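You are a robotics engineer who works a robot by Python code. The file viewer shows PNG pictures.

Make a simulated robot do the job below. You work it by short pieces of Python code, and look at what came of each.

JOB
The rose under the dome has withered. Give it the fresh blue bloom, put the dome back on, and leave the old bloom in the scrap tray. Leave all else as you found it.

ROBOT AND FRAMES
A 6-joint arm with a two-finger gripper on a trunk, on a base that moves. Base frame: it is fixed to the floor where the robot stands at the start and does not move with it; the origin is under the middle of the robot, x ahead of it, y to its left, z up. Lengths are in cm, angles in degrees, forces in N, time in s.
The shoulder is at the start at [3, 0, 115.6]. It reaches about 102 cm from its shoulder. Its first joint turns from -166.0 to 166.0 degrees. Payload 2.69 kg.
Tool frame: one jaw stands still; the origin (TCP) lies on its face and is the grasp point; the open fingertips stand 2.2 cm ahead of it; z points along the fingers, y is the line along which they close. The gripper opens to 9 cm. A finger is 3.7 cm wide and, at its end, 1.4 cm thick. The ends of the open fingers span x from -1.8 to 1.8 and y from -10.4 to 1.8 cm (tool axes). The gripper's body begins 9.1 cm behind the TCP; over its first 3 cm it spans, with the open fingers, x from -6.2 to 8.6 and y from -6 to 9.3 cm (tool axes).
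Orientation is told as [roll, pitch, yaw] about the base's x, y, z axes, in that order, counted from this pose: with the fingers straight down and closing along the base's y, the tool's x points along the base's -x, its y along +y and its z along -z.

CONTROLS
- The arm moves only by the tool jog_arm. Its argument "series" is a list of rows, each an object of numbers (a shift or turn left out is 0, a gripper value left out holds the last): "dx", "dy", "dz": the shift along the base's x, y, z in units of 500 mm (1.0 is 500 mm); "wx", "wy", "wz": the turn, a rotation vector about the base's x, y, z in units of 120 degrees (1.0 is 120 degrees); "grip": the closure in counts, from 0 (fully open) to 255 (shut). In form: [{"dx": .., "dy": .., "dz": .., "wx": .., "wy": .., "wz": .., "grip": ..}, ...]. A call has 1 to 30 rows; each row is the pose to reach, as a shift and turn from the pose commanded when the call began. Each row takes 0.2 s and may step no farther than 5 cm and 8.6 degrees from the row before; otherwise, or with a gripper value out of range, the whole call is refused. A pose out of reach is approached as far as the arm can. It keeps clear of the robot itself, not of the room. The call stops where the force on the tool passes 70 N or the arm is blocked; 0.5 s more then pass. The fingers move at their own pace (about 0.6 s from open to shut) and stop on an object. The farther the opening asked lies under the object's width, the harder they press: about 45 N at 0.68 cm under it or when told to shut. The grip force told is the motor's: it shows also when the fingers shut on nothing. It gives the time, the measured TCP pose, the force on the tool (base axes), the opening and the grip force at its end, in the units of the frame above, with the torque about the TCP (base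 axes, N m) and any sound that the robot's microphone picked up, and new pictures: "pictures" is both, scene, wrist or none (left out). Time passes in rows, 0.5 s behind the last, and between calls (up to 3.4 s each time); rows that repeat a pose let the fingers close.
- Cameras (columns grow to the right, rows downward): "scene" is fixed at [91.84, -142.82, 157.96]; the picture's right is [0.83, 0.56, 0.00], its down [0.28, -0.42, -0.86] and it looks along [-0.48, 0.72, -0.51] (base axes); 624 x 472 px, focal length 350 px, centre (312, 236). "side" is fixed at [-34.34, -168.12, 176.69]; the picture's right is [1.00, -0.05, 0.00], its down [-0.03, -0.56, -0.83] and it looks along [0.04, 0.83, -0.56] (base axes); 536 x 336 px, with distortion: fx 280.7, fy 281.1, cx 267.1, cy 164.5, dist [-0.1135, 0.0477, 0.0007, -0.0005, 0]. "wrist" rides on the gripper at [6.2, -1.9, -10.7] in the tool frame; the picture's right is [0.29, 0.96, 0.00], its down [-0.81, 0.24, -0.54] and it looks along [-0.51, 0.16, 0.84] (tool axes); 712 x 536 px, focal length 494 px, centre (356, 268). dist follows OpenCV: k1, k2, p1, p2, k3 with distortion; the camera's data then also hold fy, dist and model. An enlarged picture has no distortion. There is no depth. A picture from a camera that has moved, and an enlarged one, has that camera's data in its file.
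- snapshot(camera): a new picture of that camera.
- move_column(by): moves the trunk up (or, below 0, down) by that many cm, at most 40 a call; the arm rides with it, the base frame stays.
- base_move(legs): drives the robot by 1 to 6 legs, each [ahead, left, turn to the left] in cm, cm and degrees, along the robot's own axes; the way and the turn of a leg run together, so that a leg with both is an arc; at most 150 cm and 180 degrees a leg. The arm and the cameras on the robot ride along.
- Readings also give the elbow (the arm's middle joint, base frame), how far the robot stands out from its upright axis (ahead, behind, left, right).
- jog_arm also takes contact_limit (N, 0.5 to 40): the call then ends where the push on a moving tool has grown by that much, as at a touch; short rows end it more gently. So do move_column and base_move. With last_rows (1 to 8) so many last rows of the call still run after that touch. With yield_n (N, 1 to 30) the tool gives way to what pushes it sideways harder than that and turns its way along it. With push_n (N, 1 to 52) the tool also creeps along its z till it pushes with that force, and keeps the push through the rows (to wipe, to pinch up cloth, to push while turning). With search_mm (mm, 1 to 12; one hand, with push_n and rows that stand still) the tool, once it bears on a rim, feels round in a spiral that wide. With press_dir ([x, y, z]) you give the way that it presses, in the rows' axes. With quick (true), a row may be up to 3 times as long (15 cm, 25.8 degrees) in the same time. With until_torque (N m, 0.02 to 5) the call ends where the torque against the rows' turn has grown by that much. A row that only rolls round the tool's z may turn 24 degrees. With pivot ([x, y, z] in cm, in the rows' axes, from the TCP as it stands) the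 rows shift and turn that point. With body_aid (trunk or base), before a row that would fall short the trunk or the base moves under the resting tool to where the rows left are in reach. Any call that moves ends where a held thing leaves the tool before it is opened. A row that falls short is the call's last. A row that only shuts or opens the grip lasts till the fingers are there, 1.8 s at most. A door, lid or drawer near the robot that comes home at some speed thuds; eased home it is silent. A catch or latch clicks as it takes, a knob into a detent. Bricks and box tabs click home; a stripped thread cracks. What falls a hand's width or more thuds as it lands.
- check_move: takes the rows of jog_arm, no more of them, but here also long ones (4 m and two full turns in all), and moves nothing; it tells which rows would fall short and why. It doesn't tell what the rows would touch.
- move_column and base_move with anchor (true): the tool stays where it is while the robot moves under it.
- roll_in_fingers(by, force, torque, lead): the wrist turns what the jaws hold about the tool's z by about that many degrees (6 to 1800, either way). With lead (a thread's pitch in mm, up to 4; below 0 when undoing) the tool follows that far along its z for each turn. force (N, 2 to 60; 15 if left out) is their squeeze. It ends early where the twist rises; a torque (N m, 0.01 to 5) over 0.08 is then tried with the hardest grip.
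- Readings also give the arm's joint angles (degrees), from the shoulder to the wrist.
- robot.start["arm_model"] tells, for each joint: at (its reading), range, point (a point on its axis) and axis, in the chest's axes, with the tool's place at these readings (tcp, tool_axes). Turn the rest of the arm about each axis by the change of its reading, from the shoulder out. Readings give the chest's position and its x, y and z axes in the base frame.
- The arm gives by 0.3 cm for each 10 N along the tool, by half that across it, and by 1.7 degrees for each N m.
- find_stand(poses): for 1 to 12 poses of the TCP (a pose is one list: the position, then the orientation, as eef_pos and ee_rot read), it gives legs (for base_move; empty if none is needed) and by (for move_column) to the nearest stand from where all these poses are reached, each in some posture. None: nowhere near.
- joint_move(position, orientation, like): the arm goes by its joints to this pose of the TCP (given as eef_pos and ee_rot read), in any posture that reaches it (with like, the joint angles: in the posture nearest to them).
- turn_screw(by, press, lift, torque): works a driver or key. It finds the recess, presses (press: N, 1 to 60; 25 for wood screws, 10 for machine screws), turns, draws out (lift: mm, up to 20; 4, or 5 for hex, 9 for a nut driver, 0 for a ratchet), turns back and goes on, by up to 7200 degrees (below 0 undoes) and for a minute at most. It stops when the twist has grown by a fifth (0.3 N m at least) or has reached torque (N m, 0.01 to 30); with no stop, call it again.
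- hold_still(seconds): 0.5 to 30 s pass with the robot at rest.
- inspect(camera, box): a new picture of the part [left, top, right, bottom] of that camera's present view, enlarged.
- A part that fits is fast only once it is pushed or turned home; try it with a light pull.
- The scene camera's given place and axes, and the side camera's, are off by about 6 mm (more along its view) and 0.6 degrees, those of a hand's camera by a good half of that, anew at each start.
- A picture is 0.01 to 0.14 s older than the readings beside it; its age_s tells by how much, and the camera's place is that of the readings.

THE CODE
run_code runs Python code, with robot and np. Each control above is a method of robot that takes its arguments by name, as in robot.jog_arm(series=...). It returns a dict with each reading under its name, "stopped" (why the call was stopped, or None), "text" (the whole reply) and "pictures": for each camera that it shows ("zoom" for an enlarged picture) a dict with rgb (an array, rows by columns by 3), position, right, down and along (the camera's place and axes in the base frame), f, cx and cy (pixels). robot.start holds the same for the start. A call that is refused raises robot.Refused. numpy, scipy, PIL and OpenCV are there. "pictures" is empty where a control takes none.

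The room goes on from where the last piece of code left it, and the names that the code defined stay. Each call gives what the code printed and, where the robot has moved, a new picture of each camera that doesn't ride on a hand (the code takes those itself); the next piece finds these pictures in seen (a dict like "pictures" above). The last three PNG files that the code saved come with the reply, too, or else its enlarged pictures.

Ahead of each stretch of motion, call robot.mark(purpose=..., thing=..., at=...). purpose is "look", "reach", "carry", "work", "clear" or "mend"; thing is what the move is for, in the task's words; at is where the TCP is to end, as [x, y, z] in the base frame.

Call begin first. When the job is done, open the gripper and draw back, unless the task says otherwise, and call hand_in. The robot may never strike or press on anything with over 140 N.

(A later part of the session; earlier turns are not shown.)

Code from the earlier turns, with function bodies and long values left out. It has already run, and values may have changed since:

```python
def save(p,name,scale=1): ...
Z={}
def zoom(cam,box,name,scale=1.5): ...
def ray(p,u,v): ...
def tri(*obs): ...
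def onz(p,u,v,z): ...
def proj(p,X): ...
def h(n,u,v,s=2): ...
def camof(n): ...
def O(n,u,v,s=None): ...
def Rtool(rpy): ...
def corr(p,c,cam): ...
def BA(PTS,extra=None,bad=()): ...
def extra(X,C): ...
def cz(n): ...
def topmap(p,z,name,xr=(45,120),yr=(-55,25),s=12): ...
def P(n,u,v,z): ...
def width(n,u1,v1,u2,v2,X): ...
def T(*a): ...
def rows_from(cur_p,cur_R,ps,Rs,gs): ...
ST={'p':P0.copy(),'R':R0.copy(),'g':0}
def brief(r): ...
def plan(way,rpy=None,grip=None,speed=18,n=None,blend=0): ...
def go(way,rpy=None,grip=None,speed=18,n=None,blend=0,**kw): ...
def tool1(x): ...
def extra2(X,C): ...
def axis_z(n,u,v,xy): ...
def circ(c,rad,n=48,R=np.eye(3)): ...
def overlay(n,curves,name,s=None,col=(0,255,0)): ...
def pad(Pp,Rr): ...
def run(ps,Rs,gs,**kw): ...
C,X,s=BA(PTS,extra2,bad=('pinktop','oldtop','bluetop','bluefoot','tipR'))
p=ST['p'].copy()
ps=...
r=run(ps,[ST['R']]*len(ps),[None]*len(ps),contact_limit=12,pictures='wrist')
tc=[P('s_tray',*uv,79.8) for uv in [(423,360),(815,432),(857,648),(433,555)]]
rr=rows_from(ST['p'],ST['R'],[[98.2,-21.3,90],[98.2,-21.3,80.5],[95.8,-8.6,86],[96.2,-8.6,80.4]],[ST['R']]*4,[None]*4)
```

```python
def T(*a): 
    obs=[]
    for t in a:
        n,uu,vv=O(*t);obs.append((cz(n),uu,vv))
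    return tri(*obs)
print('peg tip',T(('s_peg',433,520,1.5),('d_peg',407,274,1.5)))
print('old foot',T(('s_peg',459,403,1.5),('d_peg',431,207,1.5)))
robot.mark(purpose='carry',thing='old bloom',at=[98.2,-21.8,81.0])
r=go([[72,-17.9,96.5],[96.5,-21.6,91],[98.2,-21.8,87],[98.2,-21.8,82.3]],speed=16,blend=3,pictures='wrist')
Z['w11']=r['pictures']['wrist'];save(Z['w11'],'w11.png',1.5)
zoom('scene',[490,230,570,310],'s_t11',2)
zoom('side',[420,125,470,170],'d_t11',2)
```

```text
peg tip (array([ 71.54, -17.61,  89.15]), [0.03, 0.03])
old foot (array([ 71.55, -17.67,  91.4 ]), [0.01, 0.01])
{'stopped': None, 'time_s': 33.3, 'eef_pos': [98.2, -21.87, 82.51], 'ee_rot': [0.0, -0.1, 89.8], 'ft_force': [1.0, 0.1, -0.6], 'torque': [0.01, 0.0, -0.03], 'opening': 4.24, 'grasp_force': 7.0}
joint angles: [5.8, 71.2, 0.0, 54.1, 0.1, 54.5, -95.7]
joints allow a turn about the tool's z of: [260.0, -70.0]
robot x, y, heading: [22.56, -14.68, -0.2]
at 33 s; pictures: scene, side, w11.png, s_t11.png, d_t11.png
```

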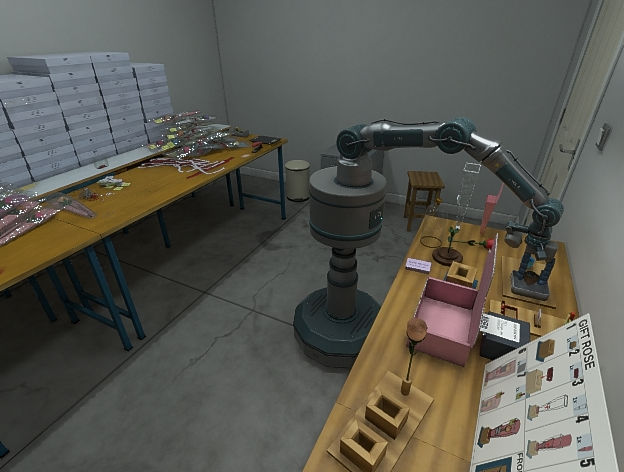

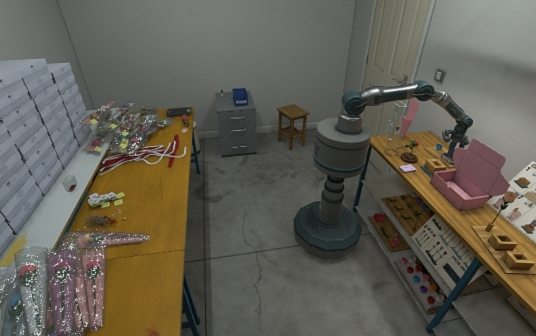

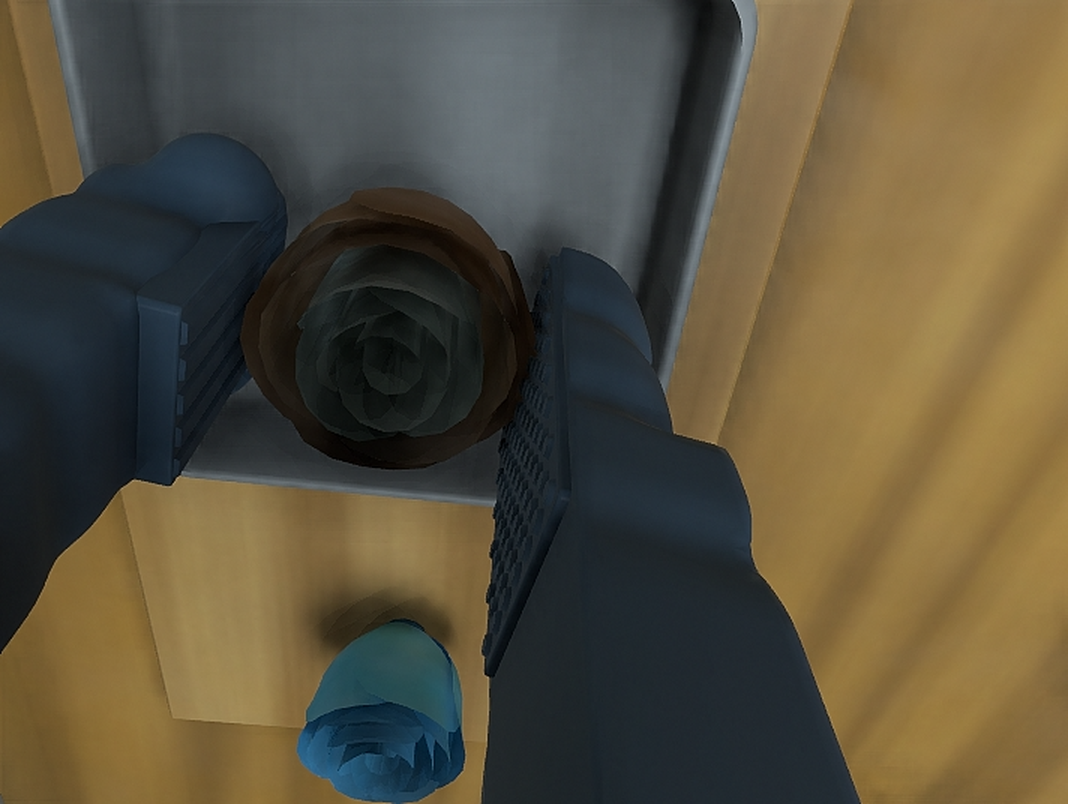

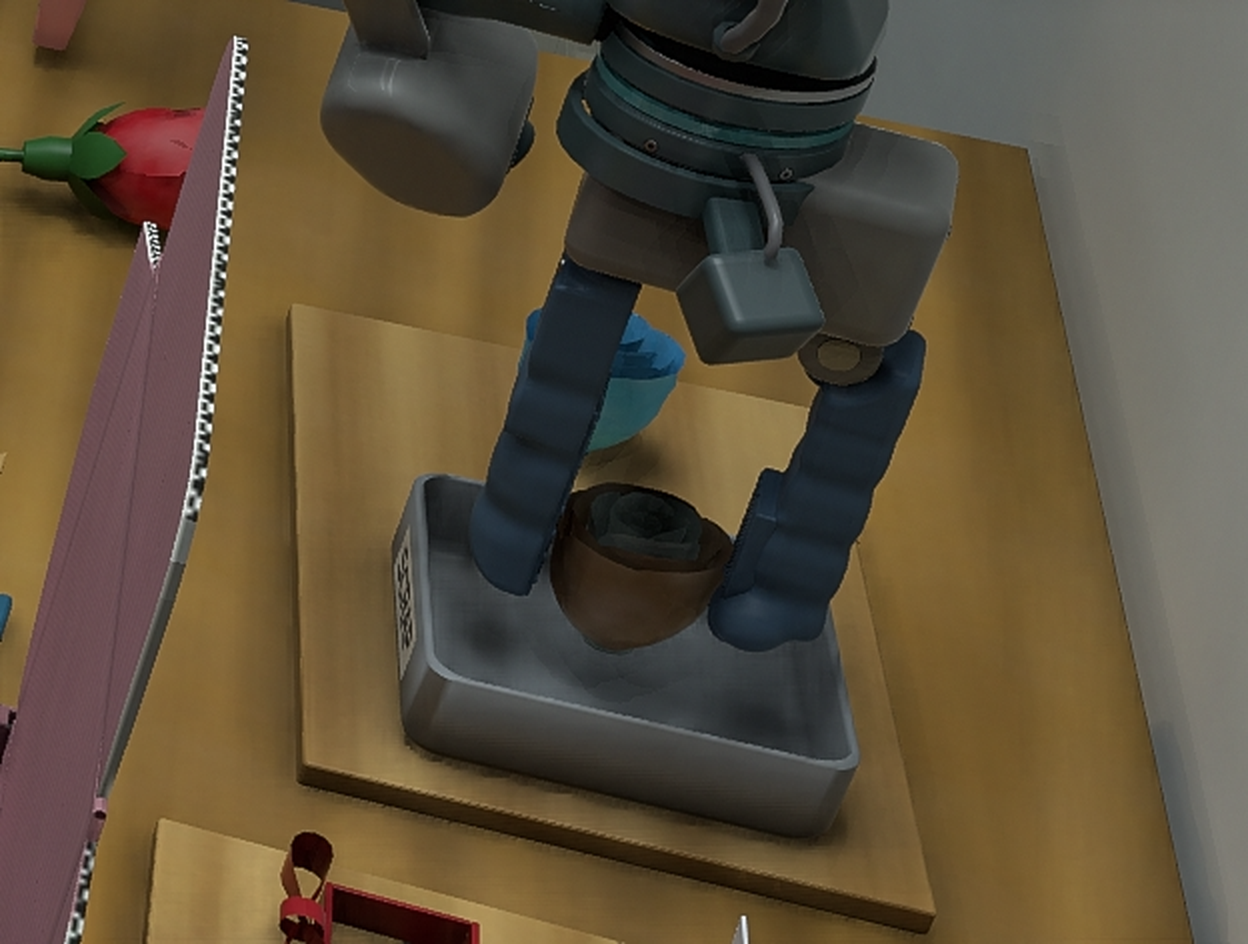

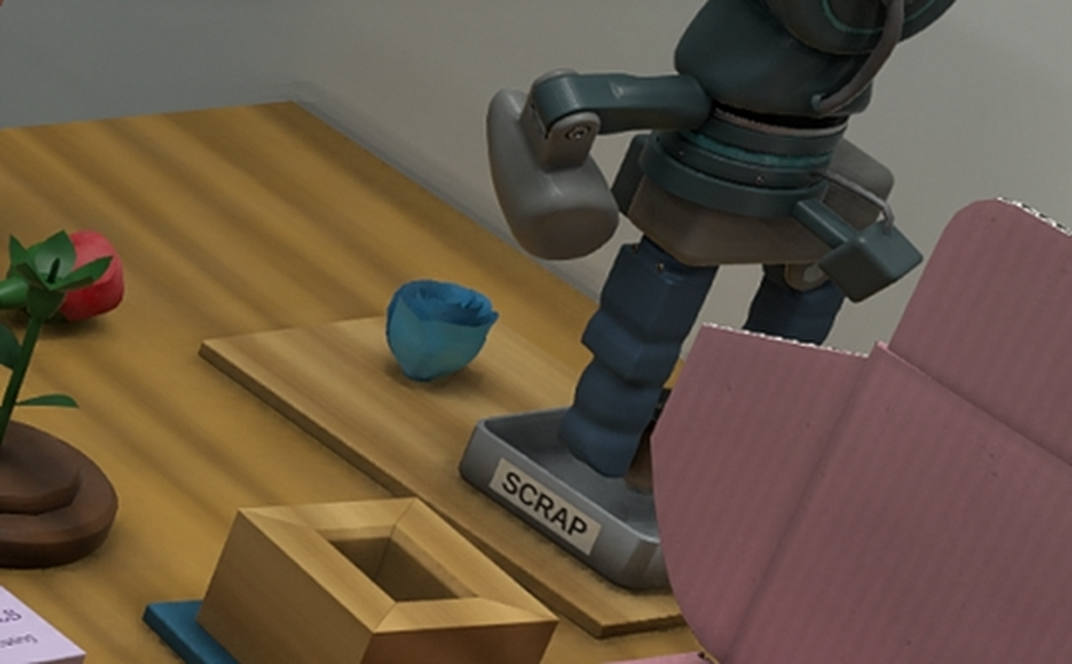

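```python
robot.mark(purpose='carry',thing='old bloom',at=[98.2,-21.8,80.7])
p=ST['p'].copy()
ps=[p+[0,0,-d] for d in (0.45,0.85,1.15,1.4,1.6,1.8,2.0,2.2)]
r=run(ps,[ST['R']]*len(ps),[None]*len(ps),contact_limit=2.5,pictures='wrist')
Z['w12']=r['pictures']['wrist'];save(Z['w12'],'w12.png',1.5)
zoom('scene',[490,230,570,310],'s_t12',2)
```

```text
{'stopped': "stopped in row 5: the force on the tool changed by as much as was asked; the commanded pose now lies on the row's line, as far along as the tool got", 'time_s': 34.8, 'eef_pos': [98.31, -21.93, 81.09], 'ee_rot': [0.0, -0.1, 89.8], 'ft_force': [-0.1, -0.2, -0.6], 'torque': [-0.01, 0.03, 0.02], 'opening': 4.24, 'grasp_force': 6.5}
joint angles: [5.9, 72.7, 0.0, 53.0, 0.1, 54.1, -95.8]
joints allow a turn about the tool's z of: [260.0, -70.0]
robot x, y, heading: [22.56, -14.68, -0.2]
stopped in row 5: the force on the tool changed by as much as was asked; the commanded pose now lies on the row's line, as far along as the tool got
at 35 s; pictures: scene, side, w12.png, s_t12.png
```

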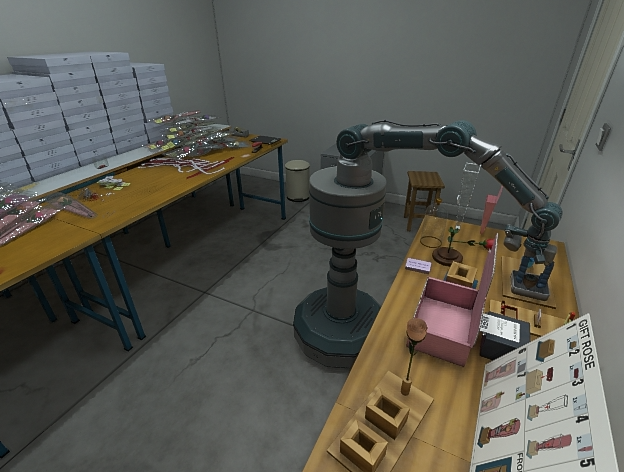

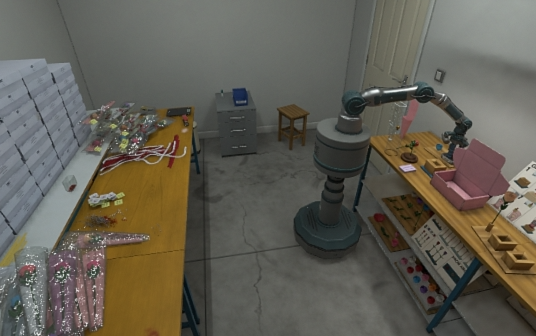

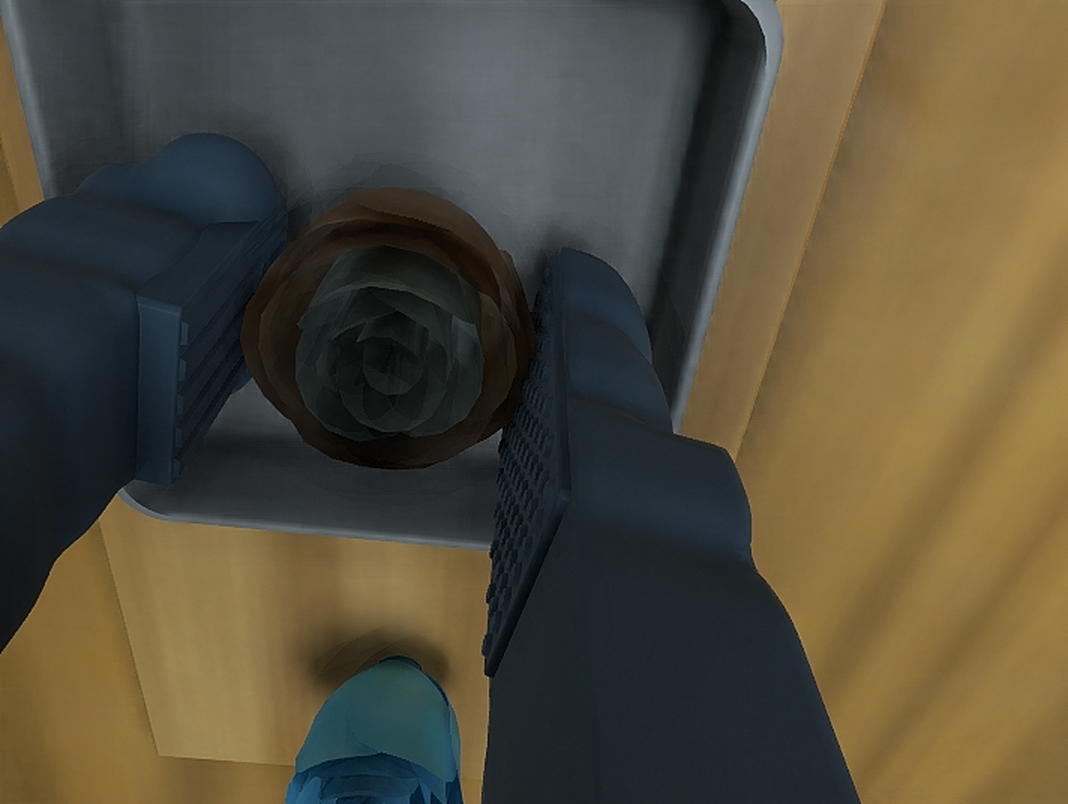

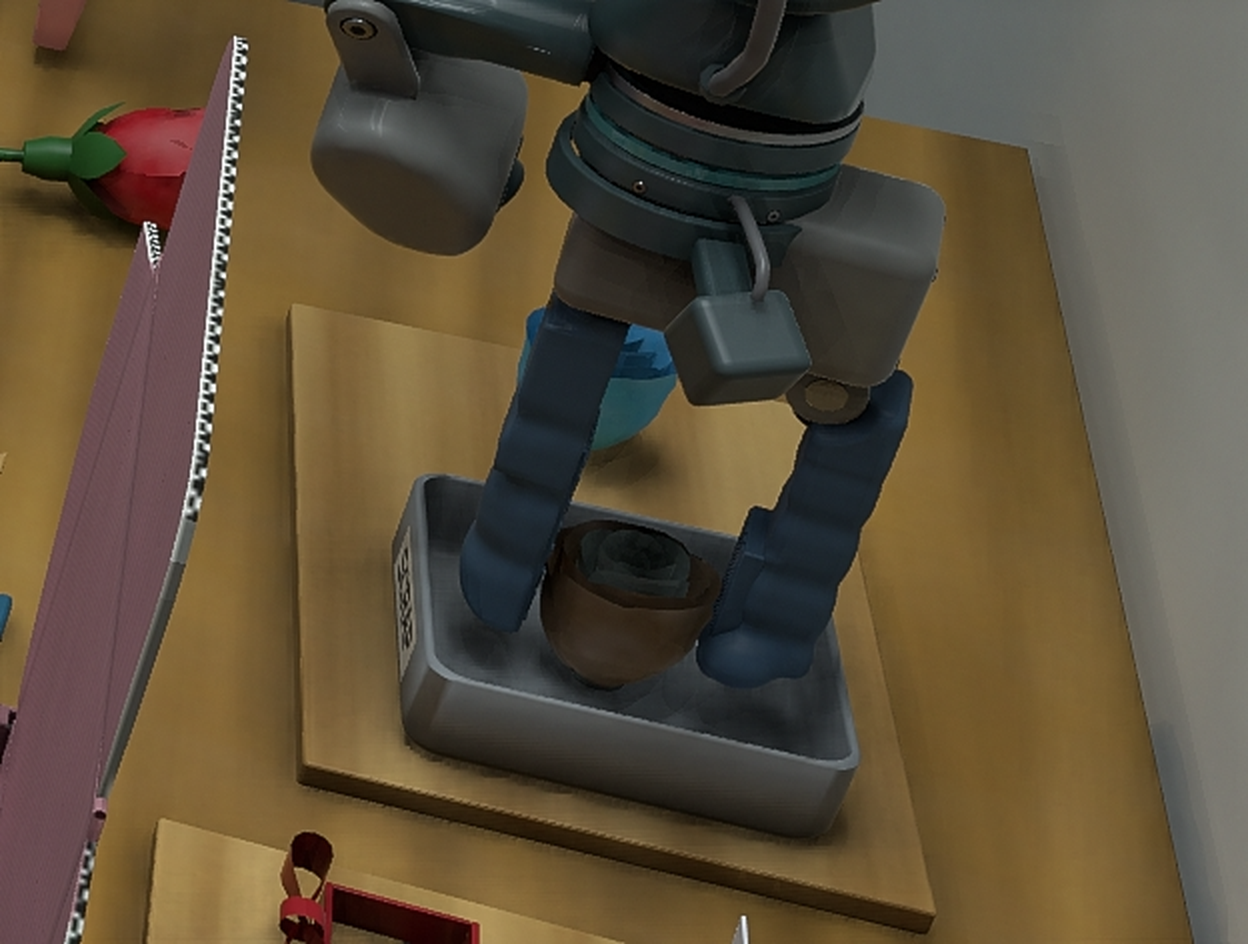

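```python
print('blue top',T(('w11',388,764),('s_tray',609,213),('d_t11',445,300)))
print('blue foot',T(('w11',404,634),('s_tray',577,324),('d_t11',420,372)))
robot.mark(purpose='clear',thing='old bloom',at=[97.9,-21.8,85])
p=ST['p'].copy()
ps=[p,p,p+[-0.2,0,0.1],p+[-0.35,0,0.9],p+[-0.4,0,2.4],p+[-0.4,0,4.0]]
r=run(ps,[ST['R']]*6,[122,112,110,108,95,85])
robot.mark(purpose='reach',thing='blue bloom',at=[95.7,-8.55,84.6])
r=go([[97.4,-19.5,86.2],[95.9,-10,86],[95.7,-8.55,84.6]],grip=80,speed=14,blend=1.5,pictures='wrist')
Z['w13']=r['pictures']['wrist'];save(Z['w13'],'w13.png',1.5)
P13=np.array(r['eef_pos']);R13=Rtool(r['ee_rot'])
zoom('scene',[495,235,565,305],'s_t13',2)
zoom('side',[425,132,461,162],'d_t13',2)
```

```text
blue top (array([98.24, -8.5 , 80.99]), [0.05, 0.08, 0.08])
blue foot (array([98.48, -8.55, 76.79]), [0.07, 0.07, 0.04])
{'stopped': None, 'time_s': 36.8, 'eef_pos': [97.85, -21.67, 85.22], 'ee_rot': [0.1, -0.1, 89.8], 'ft_force': [-0.8, 1.1, -0.5], 'torque': [0.02, -0.02, 0.0], 'opening': 5.97, 'grasp_force': 0.1}
joint angles: [5.8, 67.7, 0.0, 56.8, 0.1, 55.4, -95.8]
joints allow a turn about the tool's z of: [260.0, -70.0]
robot x, y, heading: [22.56, -14.68, -0.2]
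{'stopped': None, 'time_s': 38.7, 'eef_pos': [95.79, -8.52, 84.74], 'ee_rot': [0.3, -0.1, 89.9], 'ft_force': [-0.8, -0.9, -1.6], 'torque': [-0.03, 0.02, -0.01], 'opening': 6.16, 'grasp_force': 0.1}
joint angles: [-4.9, 64.9, 0.0, 64.0, 0.1, 51.2, -85.1]
joints allow a turn about the tool's z of: [250.0, -80.0]
robot x, y, heading: [22.56, -14.69, -0.2]
at 39 s; pictures: scene, side, w13.png, s_t13.png, d_t13.png
```

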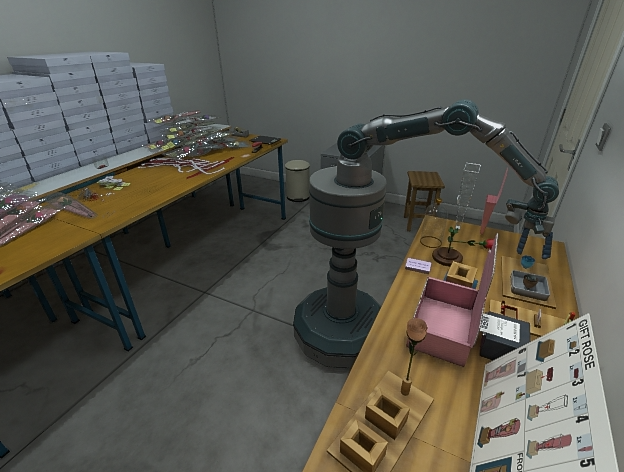

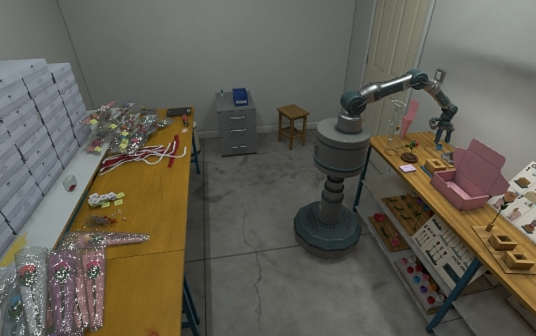

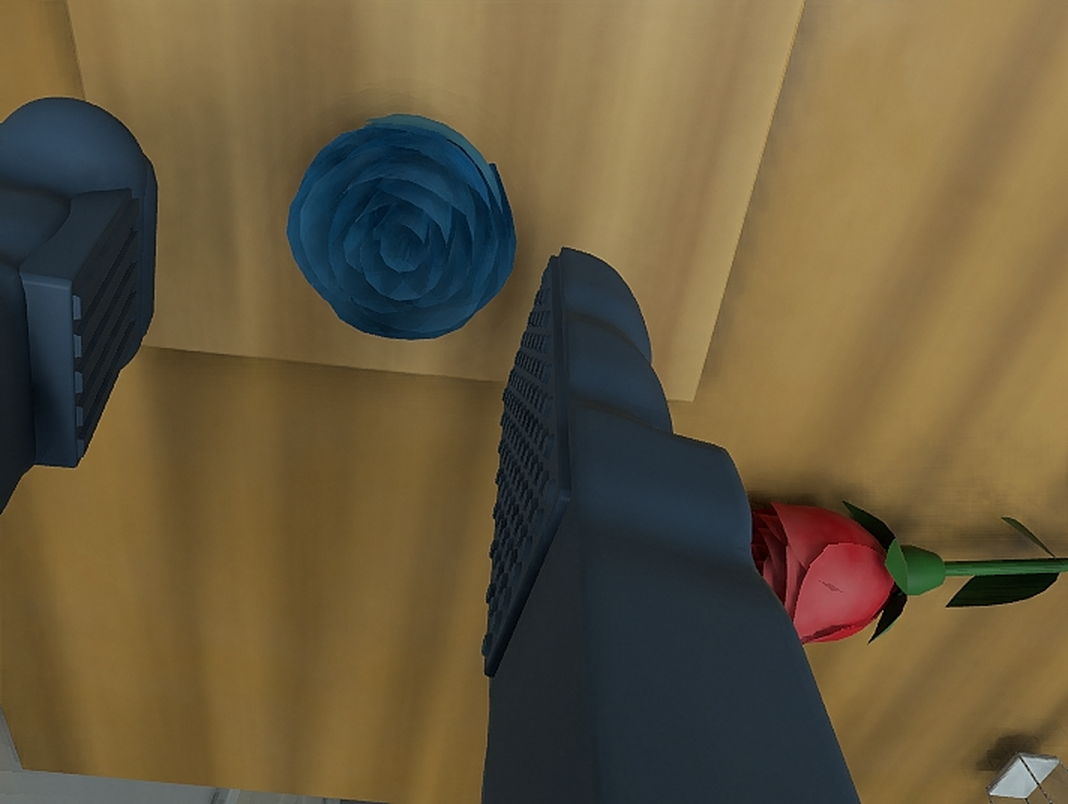

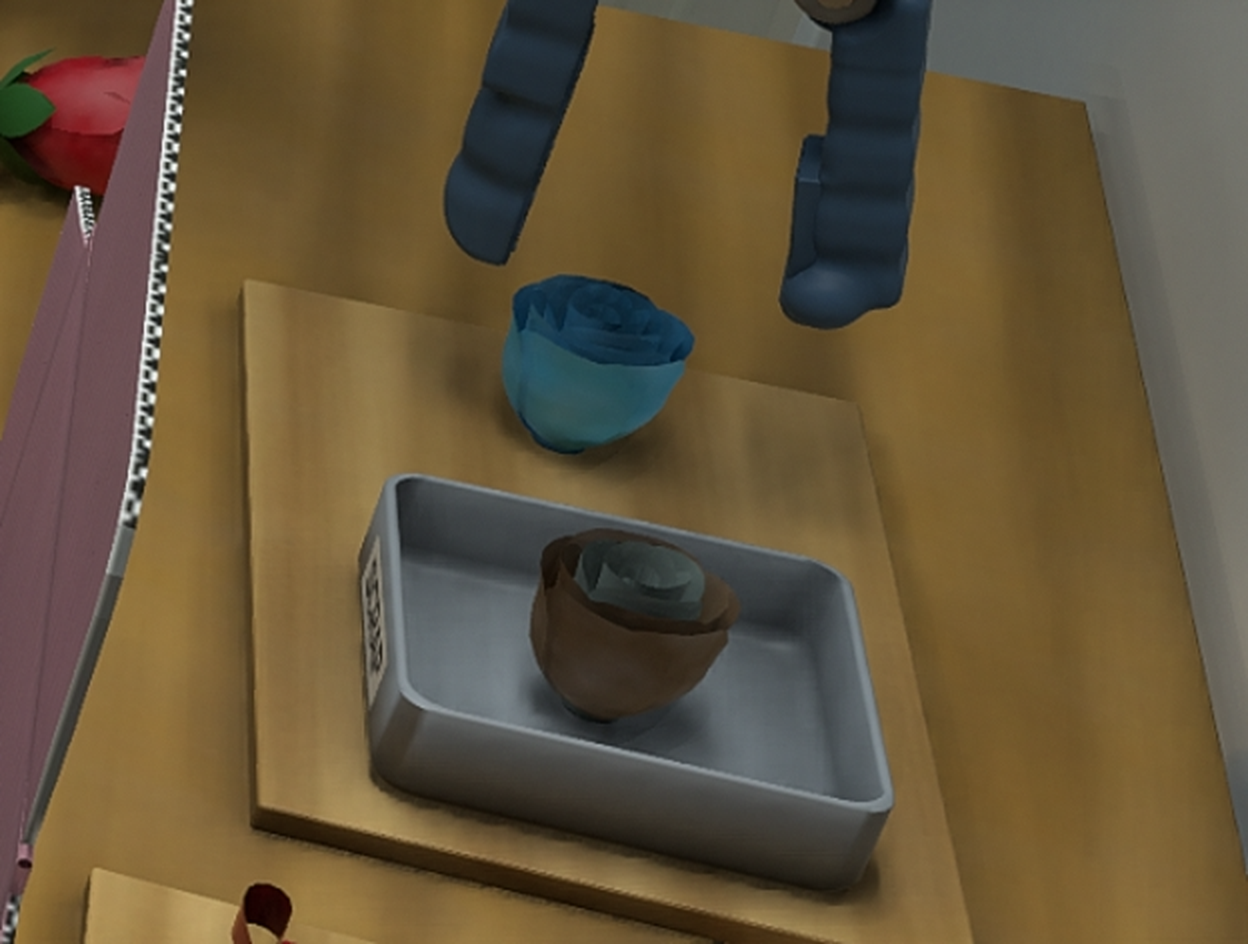

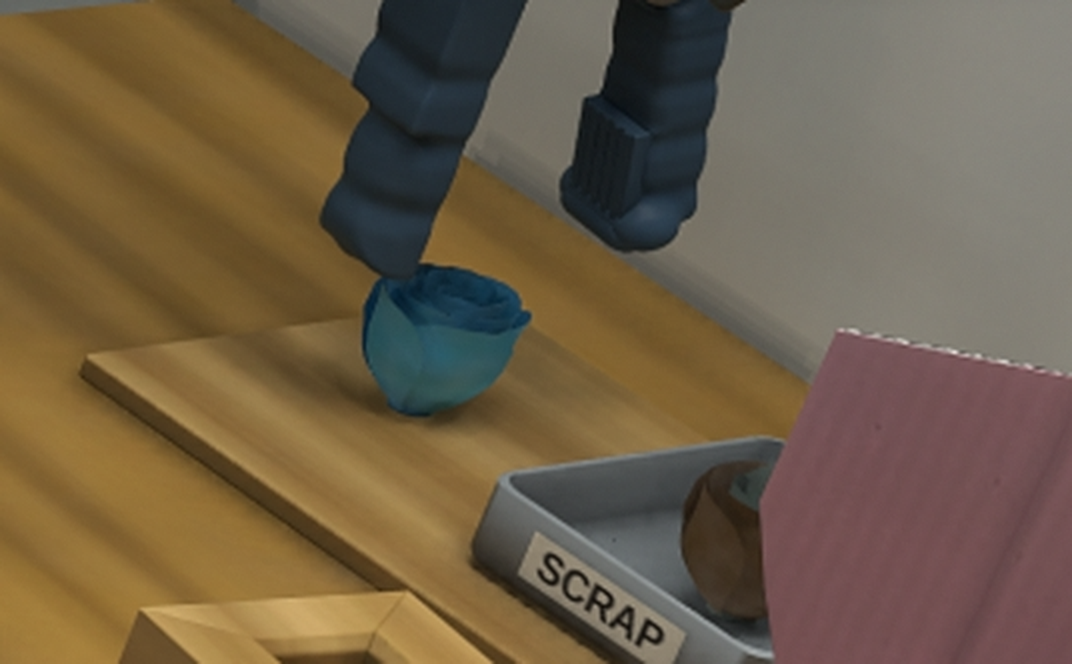

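```python
print('old centre (w8) on z=92.45',P('w8',381.5,265.5,92.45))
print('blue centre (w13) on z=81.05',P('w13',400,248,81.05), P('w13',400,248,80.85))
print('board FL',P('w13',694,401,76.75),X['boardFL'])
K=np.array([98.42,-8.58,0]);zb=76.75
cur=[circ(K+[0,0,zb+4.0],2.2),circ(K+[0,0,zb+2.4],2.15),circ(K+[0,0,zb],0.7),[K+[0,0,zb],K+[0,0,zb+4.5]],pad(P13,R13)]
overlay('w13',cur,'o1.png');overlay('s_t13',cur,'o2.png');overlay('d_t13',cur,'o3.png')
```

```text
old centre (w8) on z=92.45 [ 71.51 -17.64  92.45]
blue centre (w13) on z=81.05 [98.42 -8.8  81.05] [98.44 -8.71 80.85]
board FL [89.67 -4.91 76.75] [89.48 -4.87 76.73]
at 39 s; pictures: o1.png, o2.png, o3.png
```

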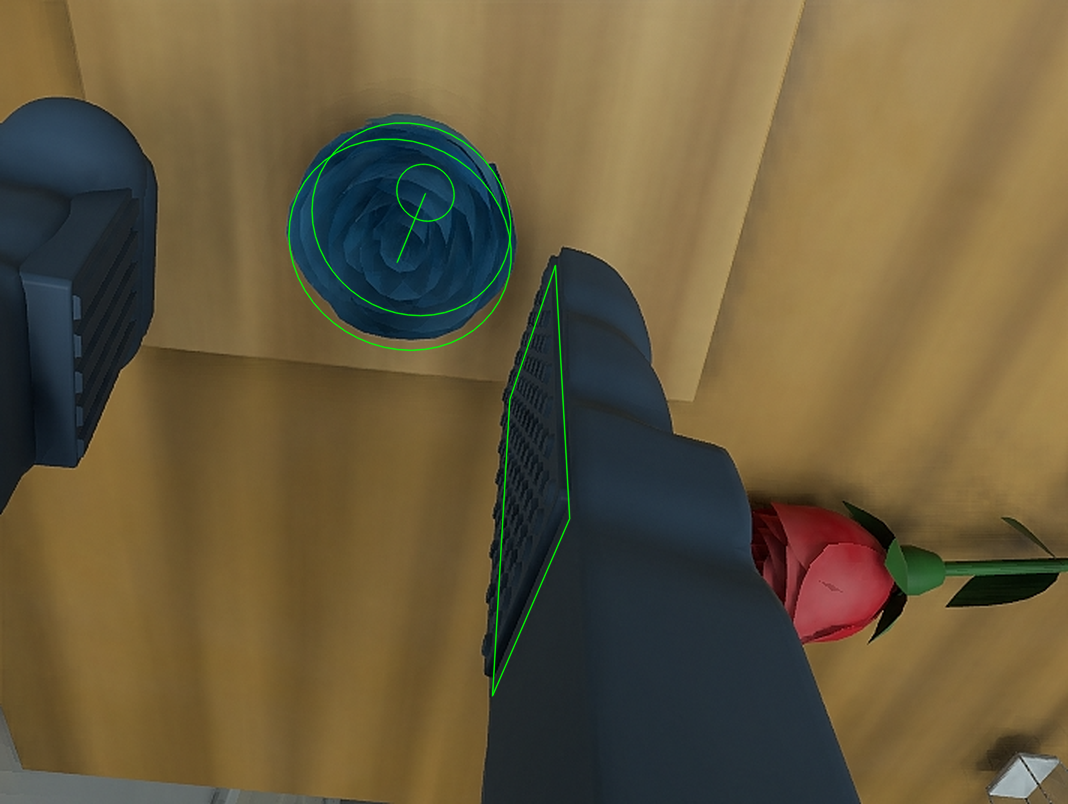

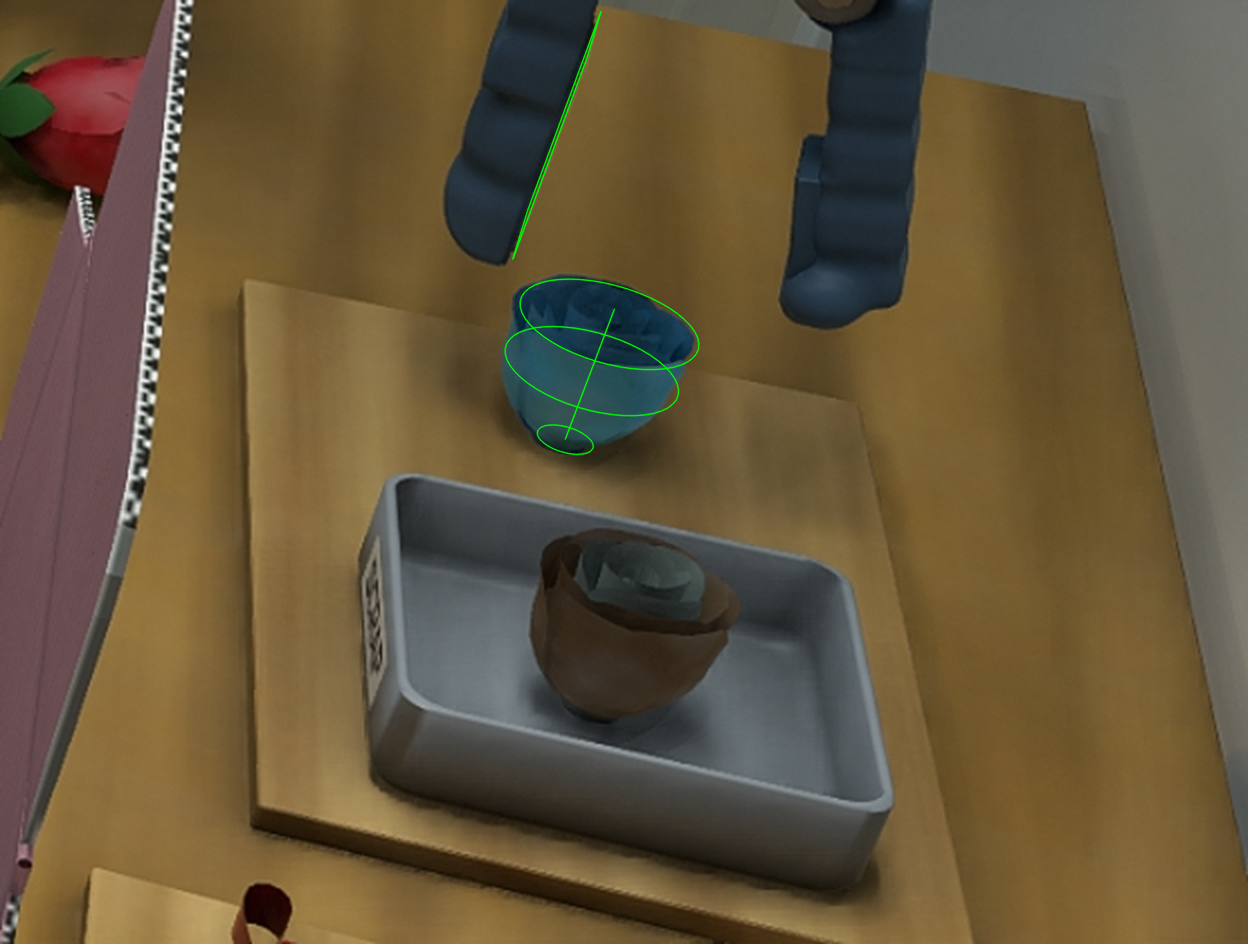

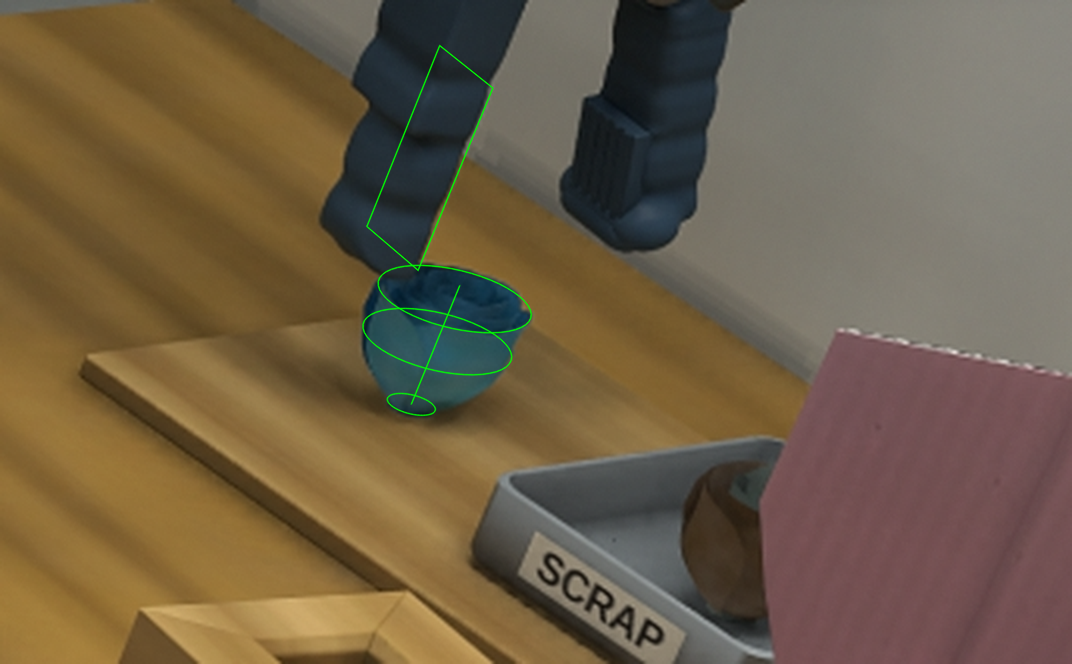

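```python
robot.mark(purpose='reach',thing='blue bloom',at=[96.2,-8.7,80.4])
ps=[[95.7,-8.62,83.9],[95.72,-8.7,82.8],[95.75,-8.75,81.6],[95.8,-8.75,80.7],[95.95,-8.75,80.3],[96.1,-8.75,80.25]]+[[96.13,-8.75,80.25]]*5
gs=[80,80,85,92,102,114,124,131,140,140,140]
r=run([np.array(p) for p in ps],[ST['R']]*len(ps),gs,pictures='wrist')
Z['w14']=r['pictures']['wrist'];save(Z['w14'],'w14.png',1.5)
P14=np.array(r['eef_pos']);R14=Rtool(r['ee_rot'])
zoom('scene',[495,235,565,305],'s_t14',2)
zoom('wrist',[140,100,400,330],'w_blue14',1.5)
```

```text
{'stopped': None, 'time_s': 41.3, 'eef_pos': [96.21, -8.75, 80.23], 'ee_rot': [-0.1, -0.3, 89.9], 'ft_force': [0.0, -0.8, 0.9], 'torque': [0.0, -0.01, 0.01], 'opening': 4.13, 'grasp_force': 3.6}
mean force: [0.38, 0.1, -0.09]
joint angles: [-4.6, 69.7, 0.0, 61.2, 0.4, 48.7, -85.5]
joints allow a turn about the tool's z of: [250.0, -80.0]
robot x, y, heading: [22.56, -14.68, -0.2]
at 41 s; pictures: scene, side, w14.png, s_t14.png, w_blue14.png
```

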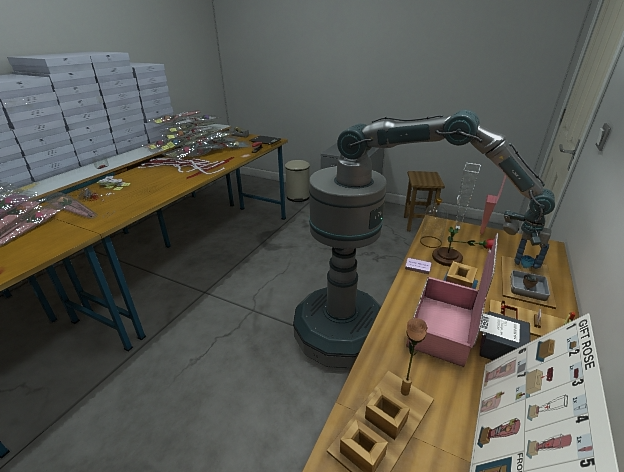

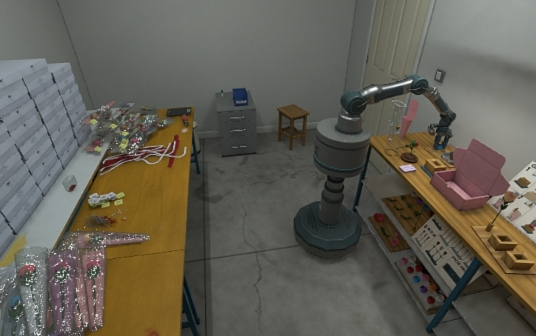

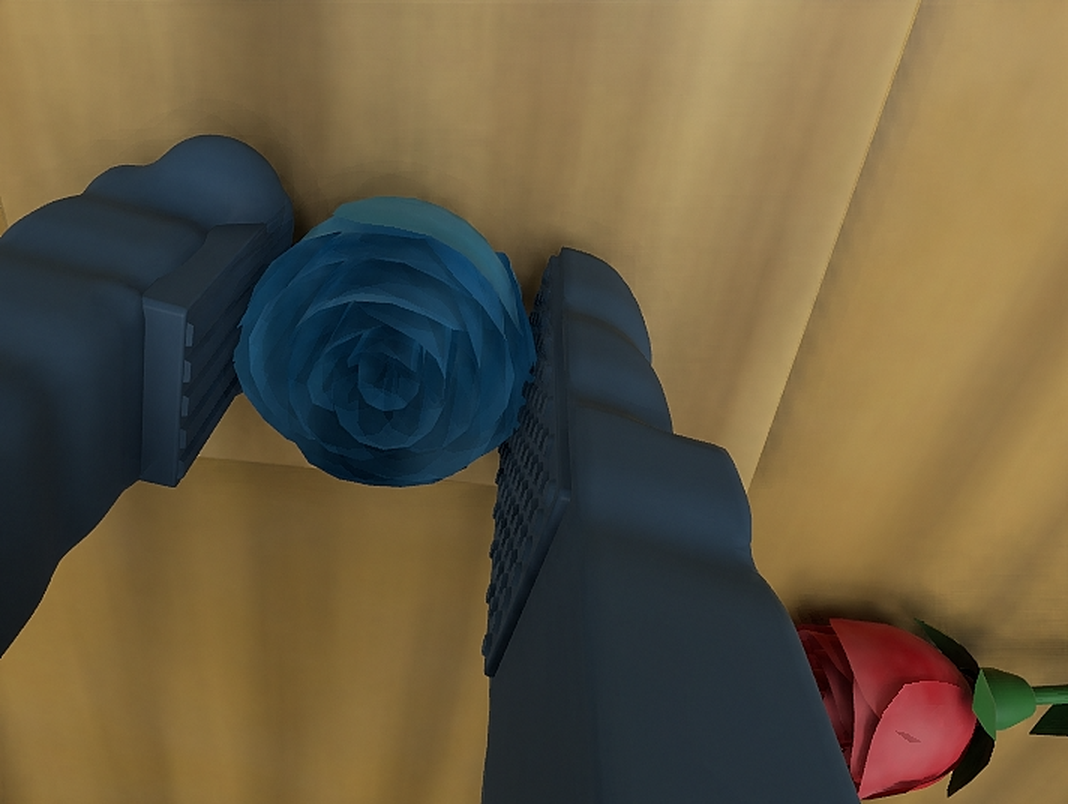

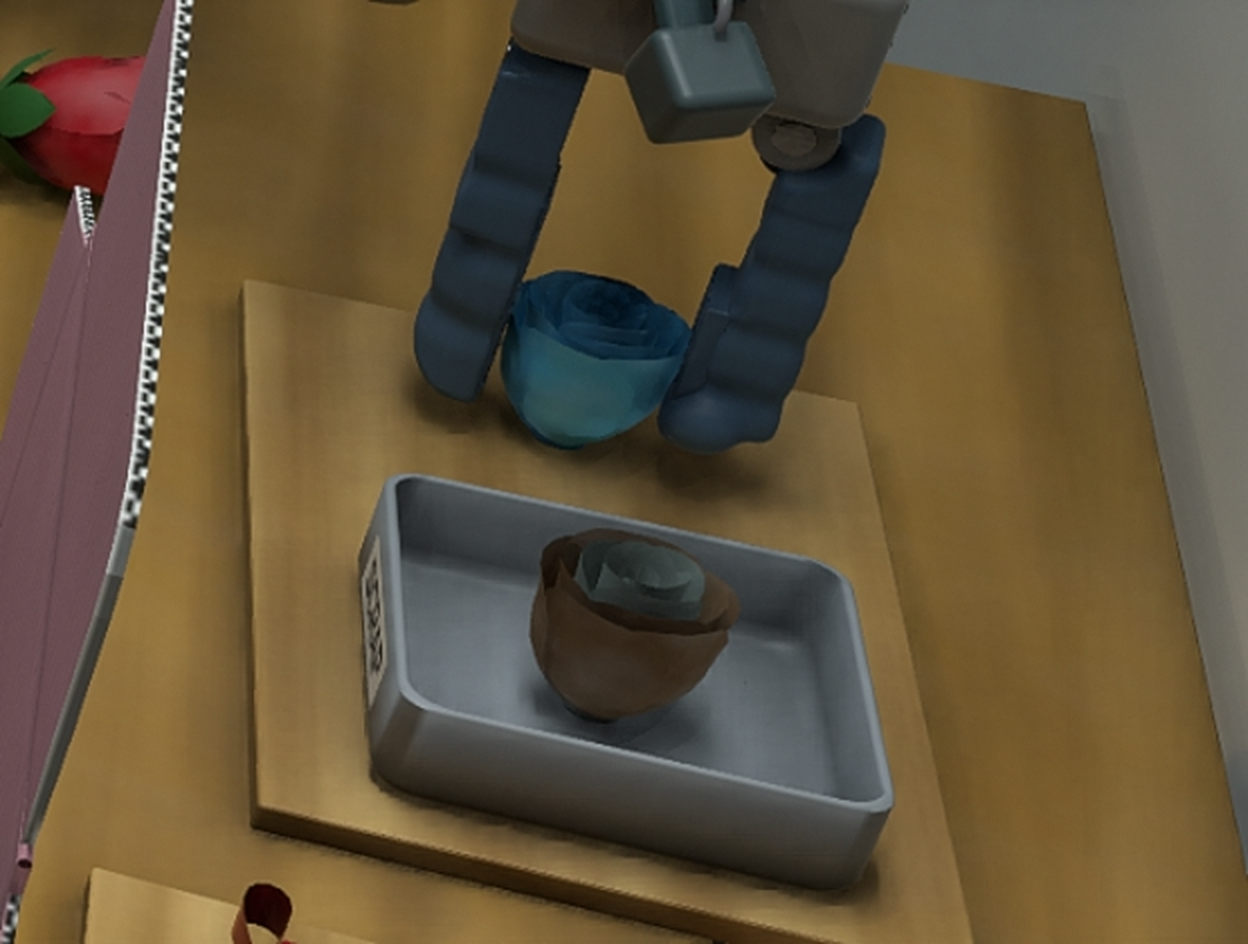

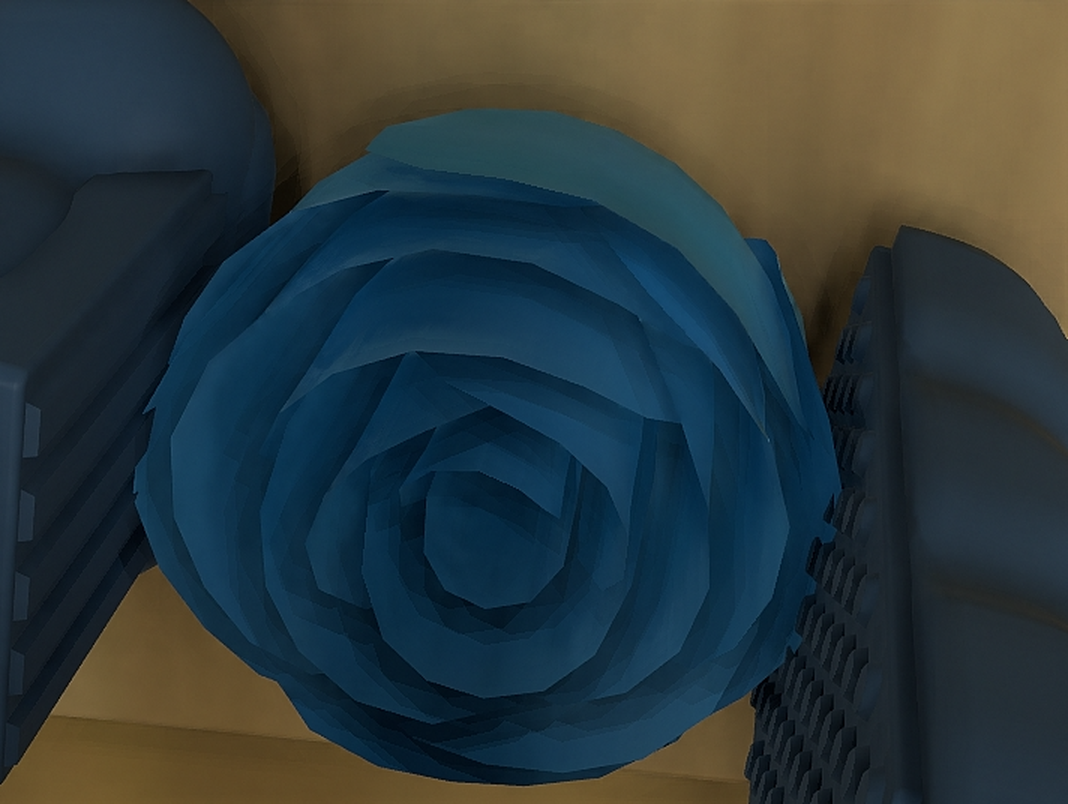

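```python
robot.mark(purpose='reach',thing='blue bloom',at=[96.2,-8.75,80.25])
p=ST['p'].copy()
r=run([p]*2,[ST['R']]*2,[146,146],pictures='wrist')
Z['w15']=r['pictures']['wrist'];save(Z['w15'],'w15.png',1.5)
zoom('scene',[495,235,565,305],'s_t15',2)
zoom('wrist',[140,100,400,330],'w_blue15',1.5)
```

```text
{'stopped': None, 'time_s': 42.1, 'eef_pos': [96.23, -8.75, 80.17], 'ee_rot': [0.0, -0.3, 89.9], 'ft_force': [1.3, 0.2, 0.9], 'torque': [-0.02, -0.03, 0.01], 'opening': 4.04, 'grasp_force': 14.2}
mean force: [0.64, 0.06, 0.07]
joint angles: [-4.6, 69.9, 0.0, 61.0, 0.3, 48.8, -85.5]
joints allow a turn about the tool's z of: [250.0, -80.0]
robot x, y, heading: [22.56, -14.68, -0.2]
at 42 s; pictures: scene, side, w15.png, s_t15.png, w_blue15.png
```

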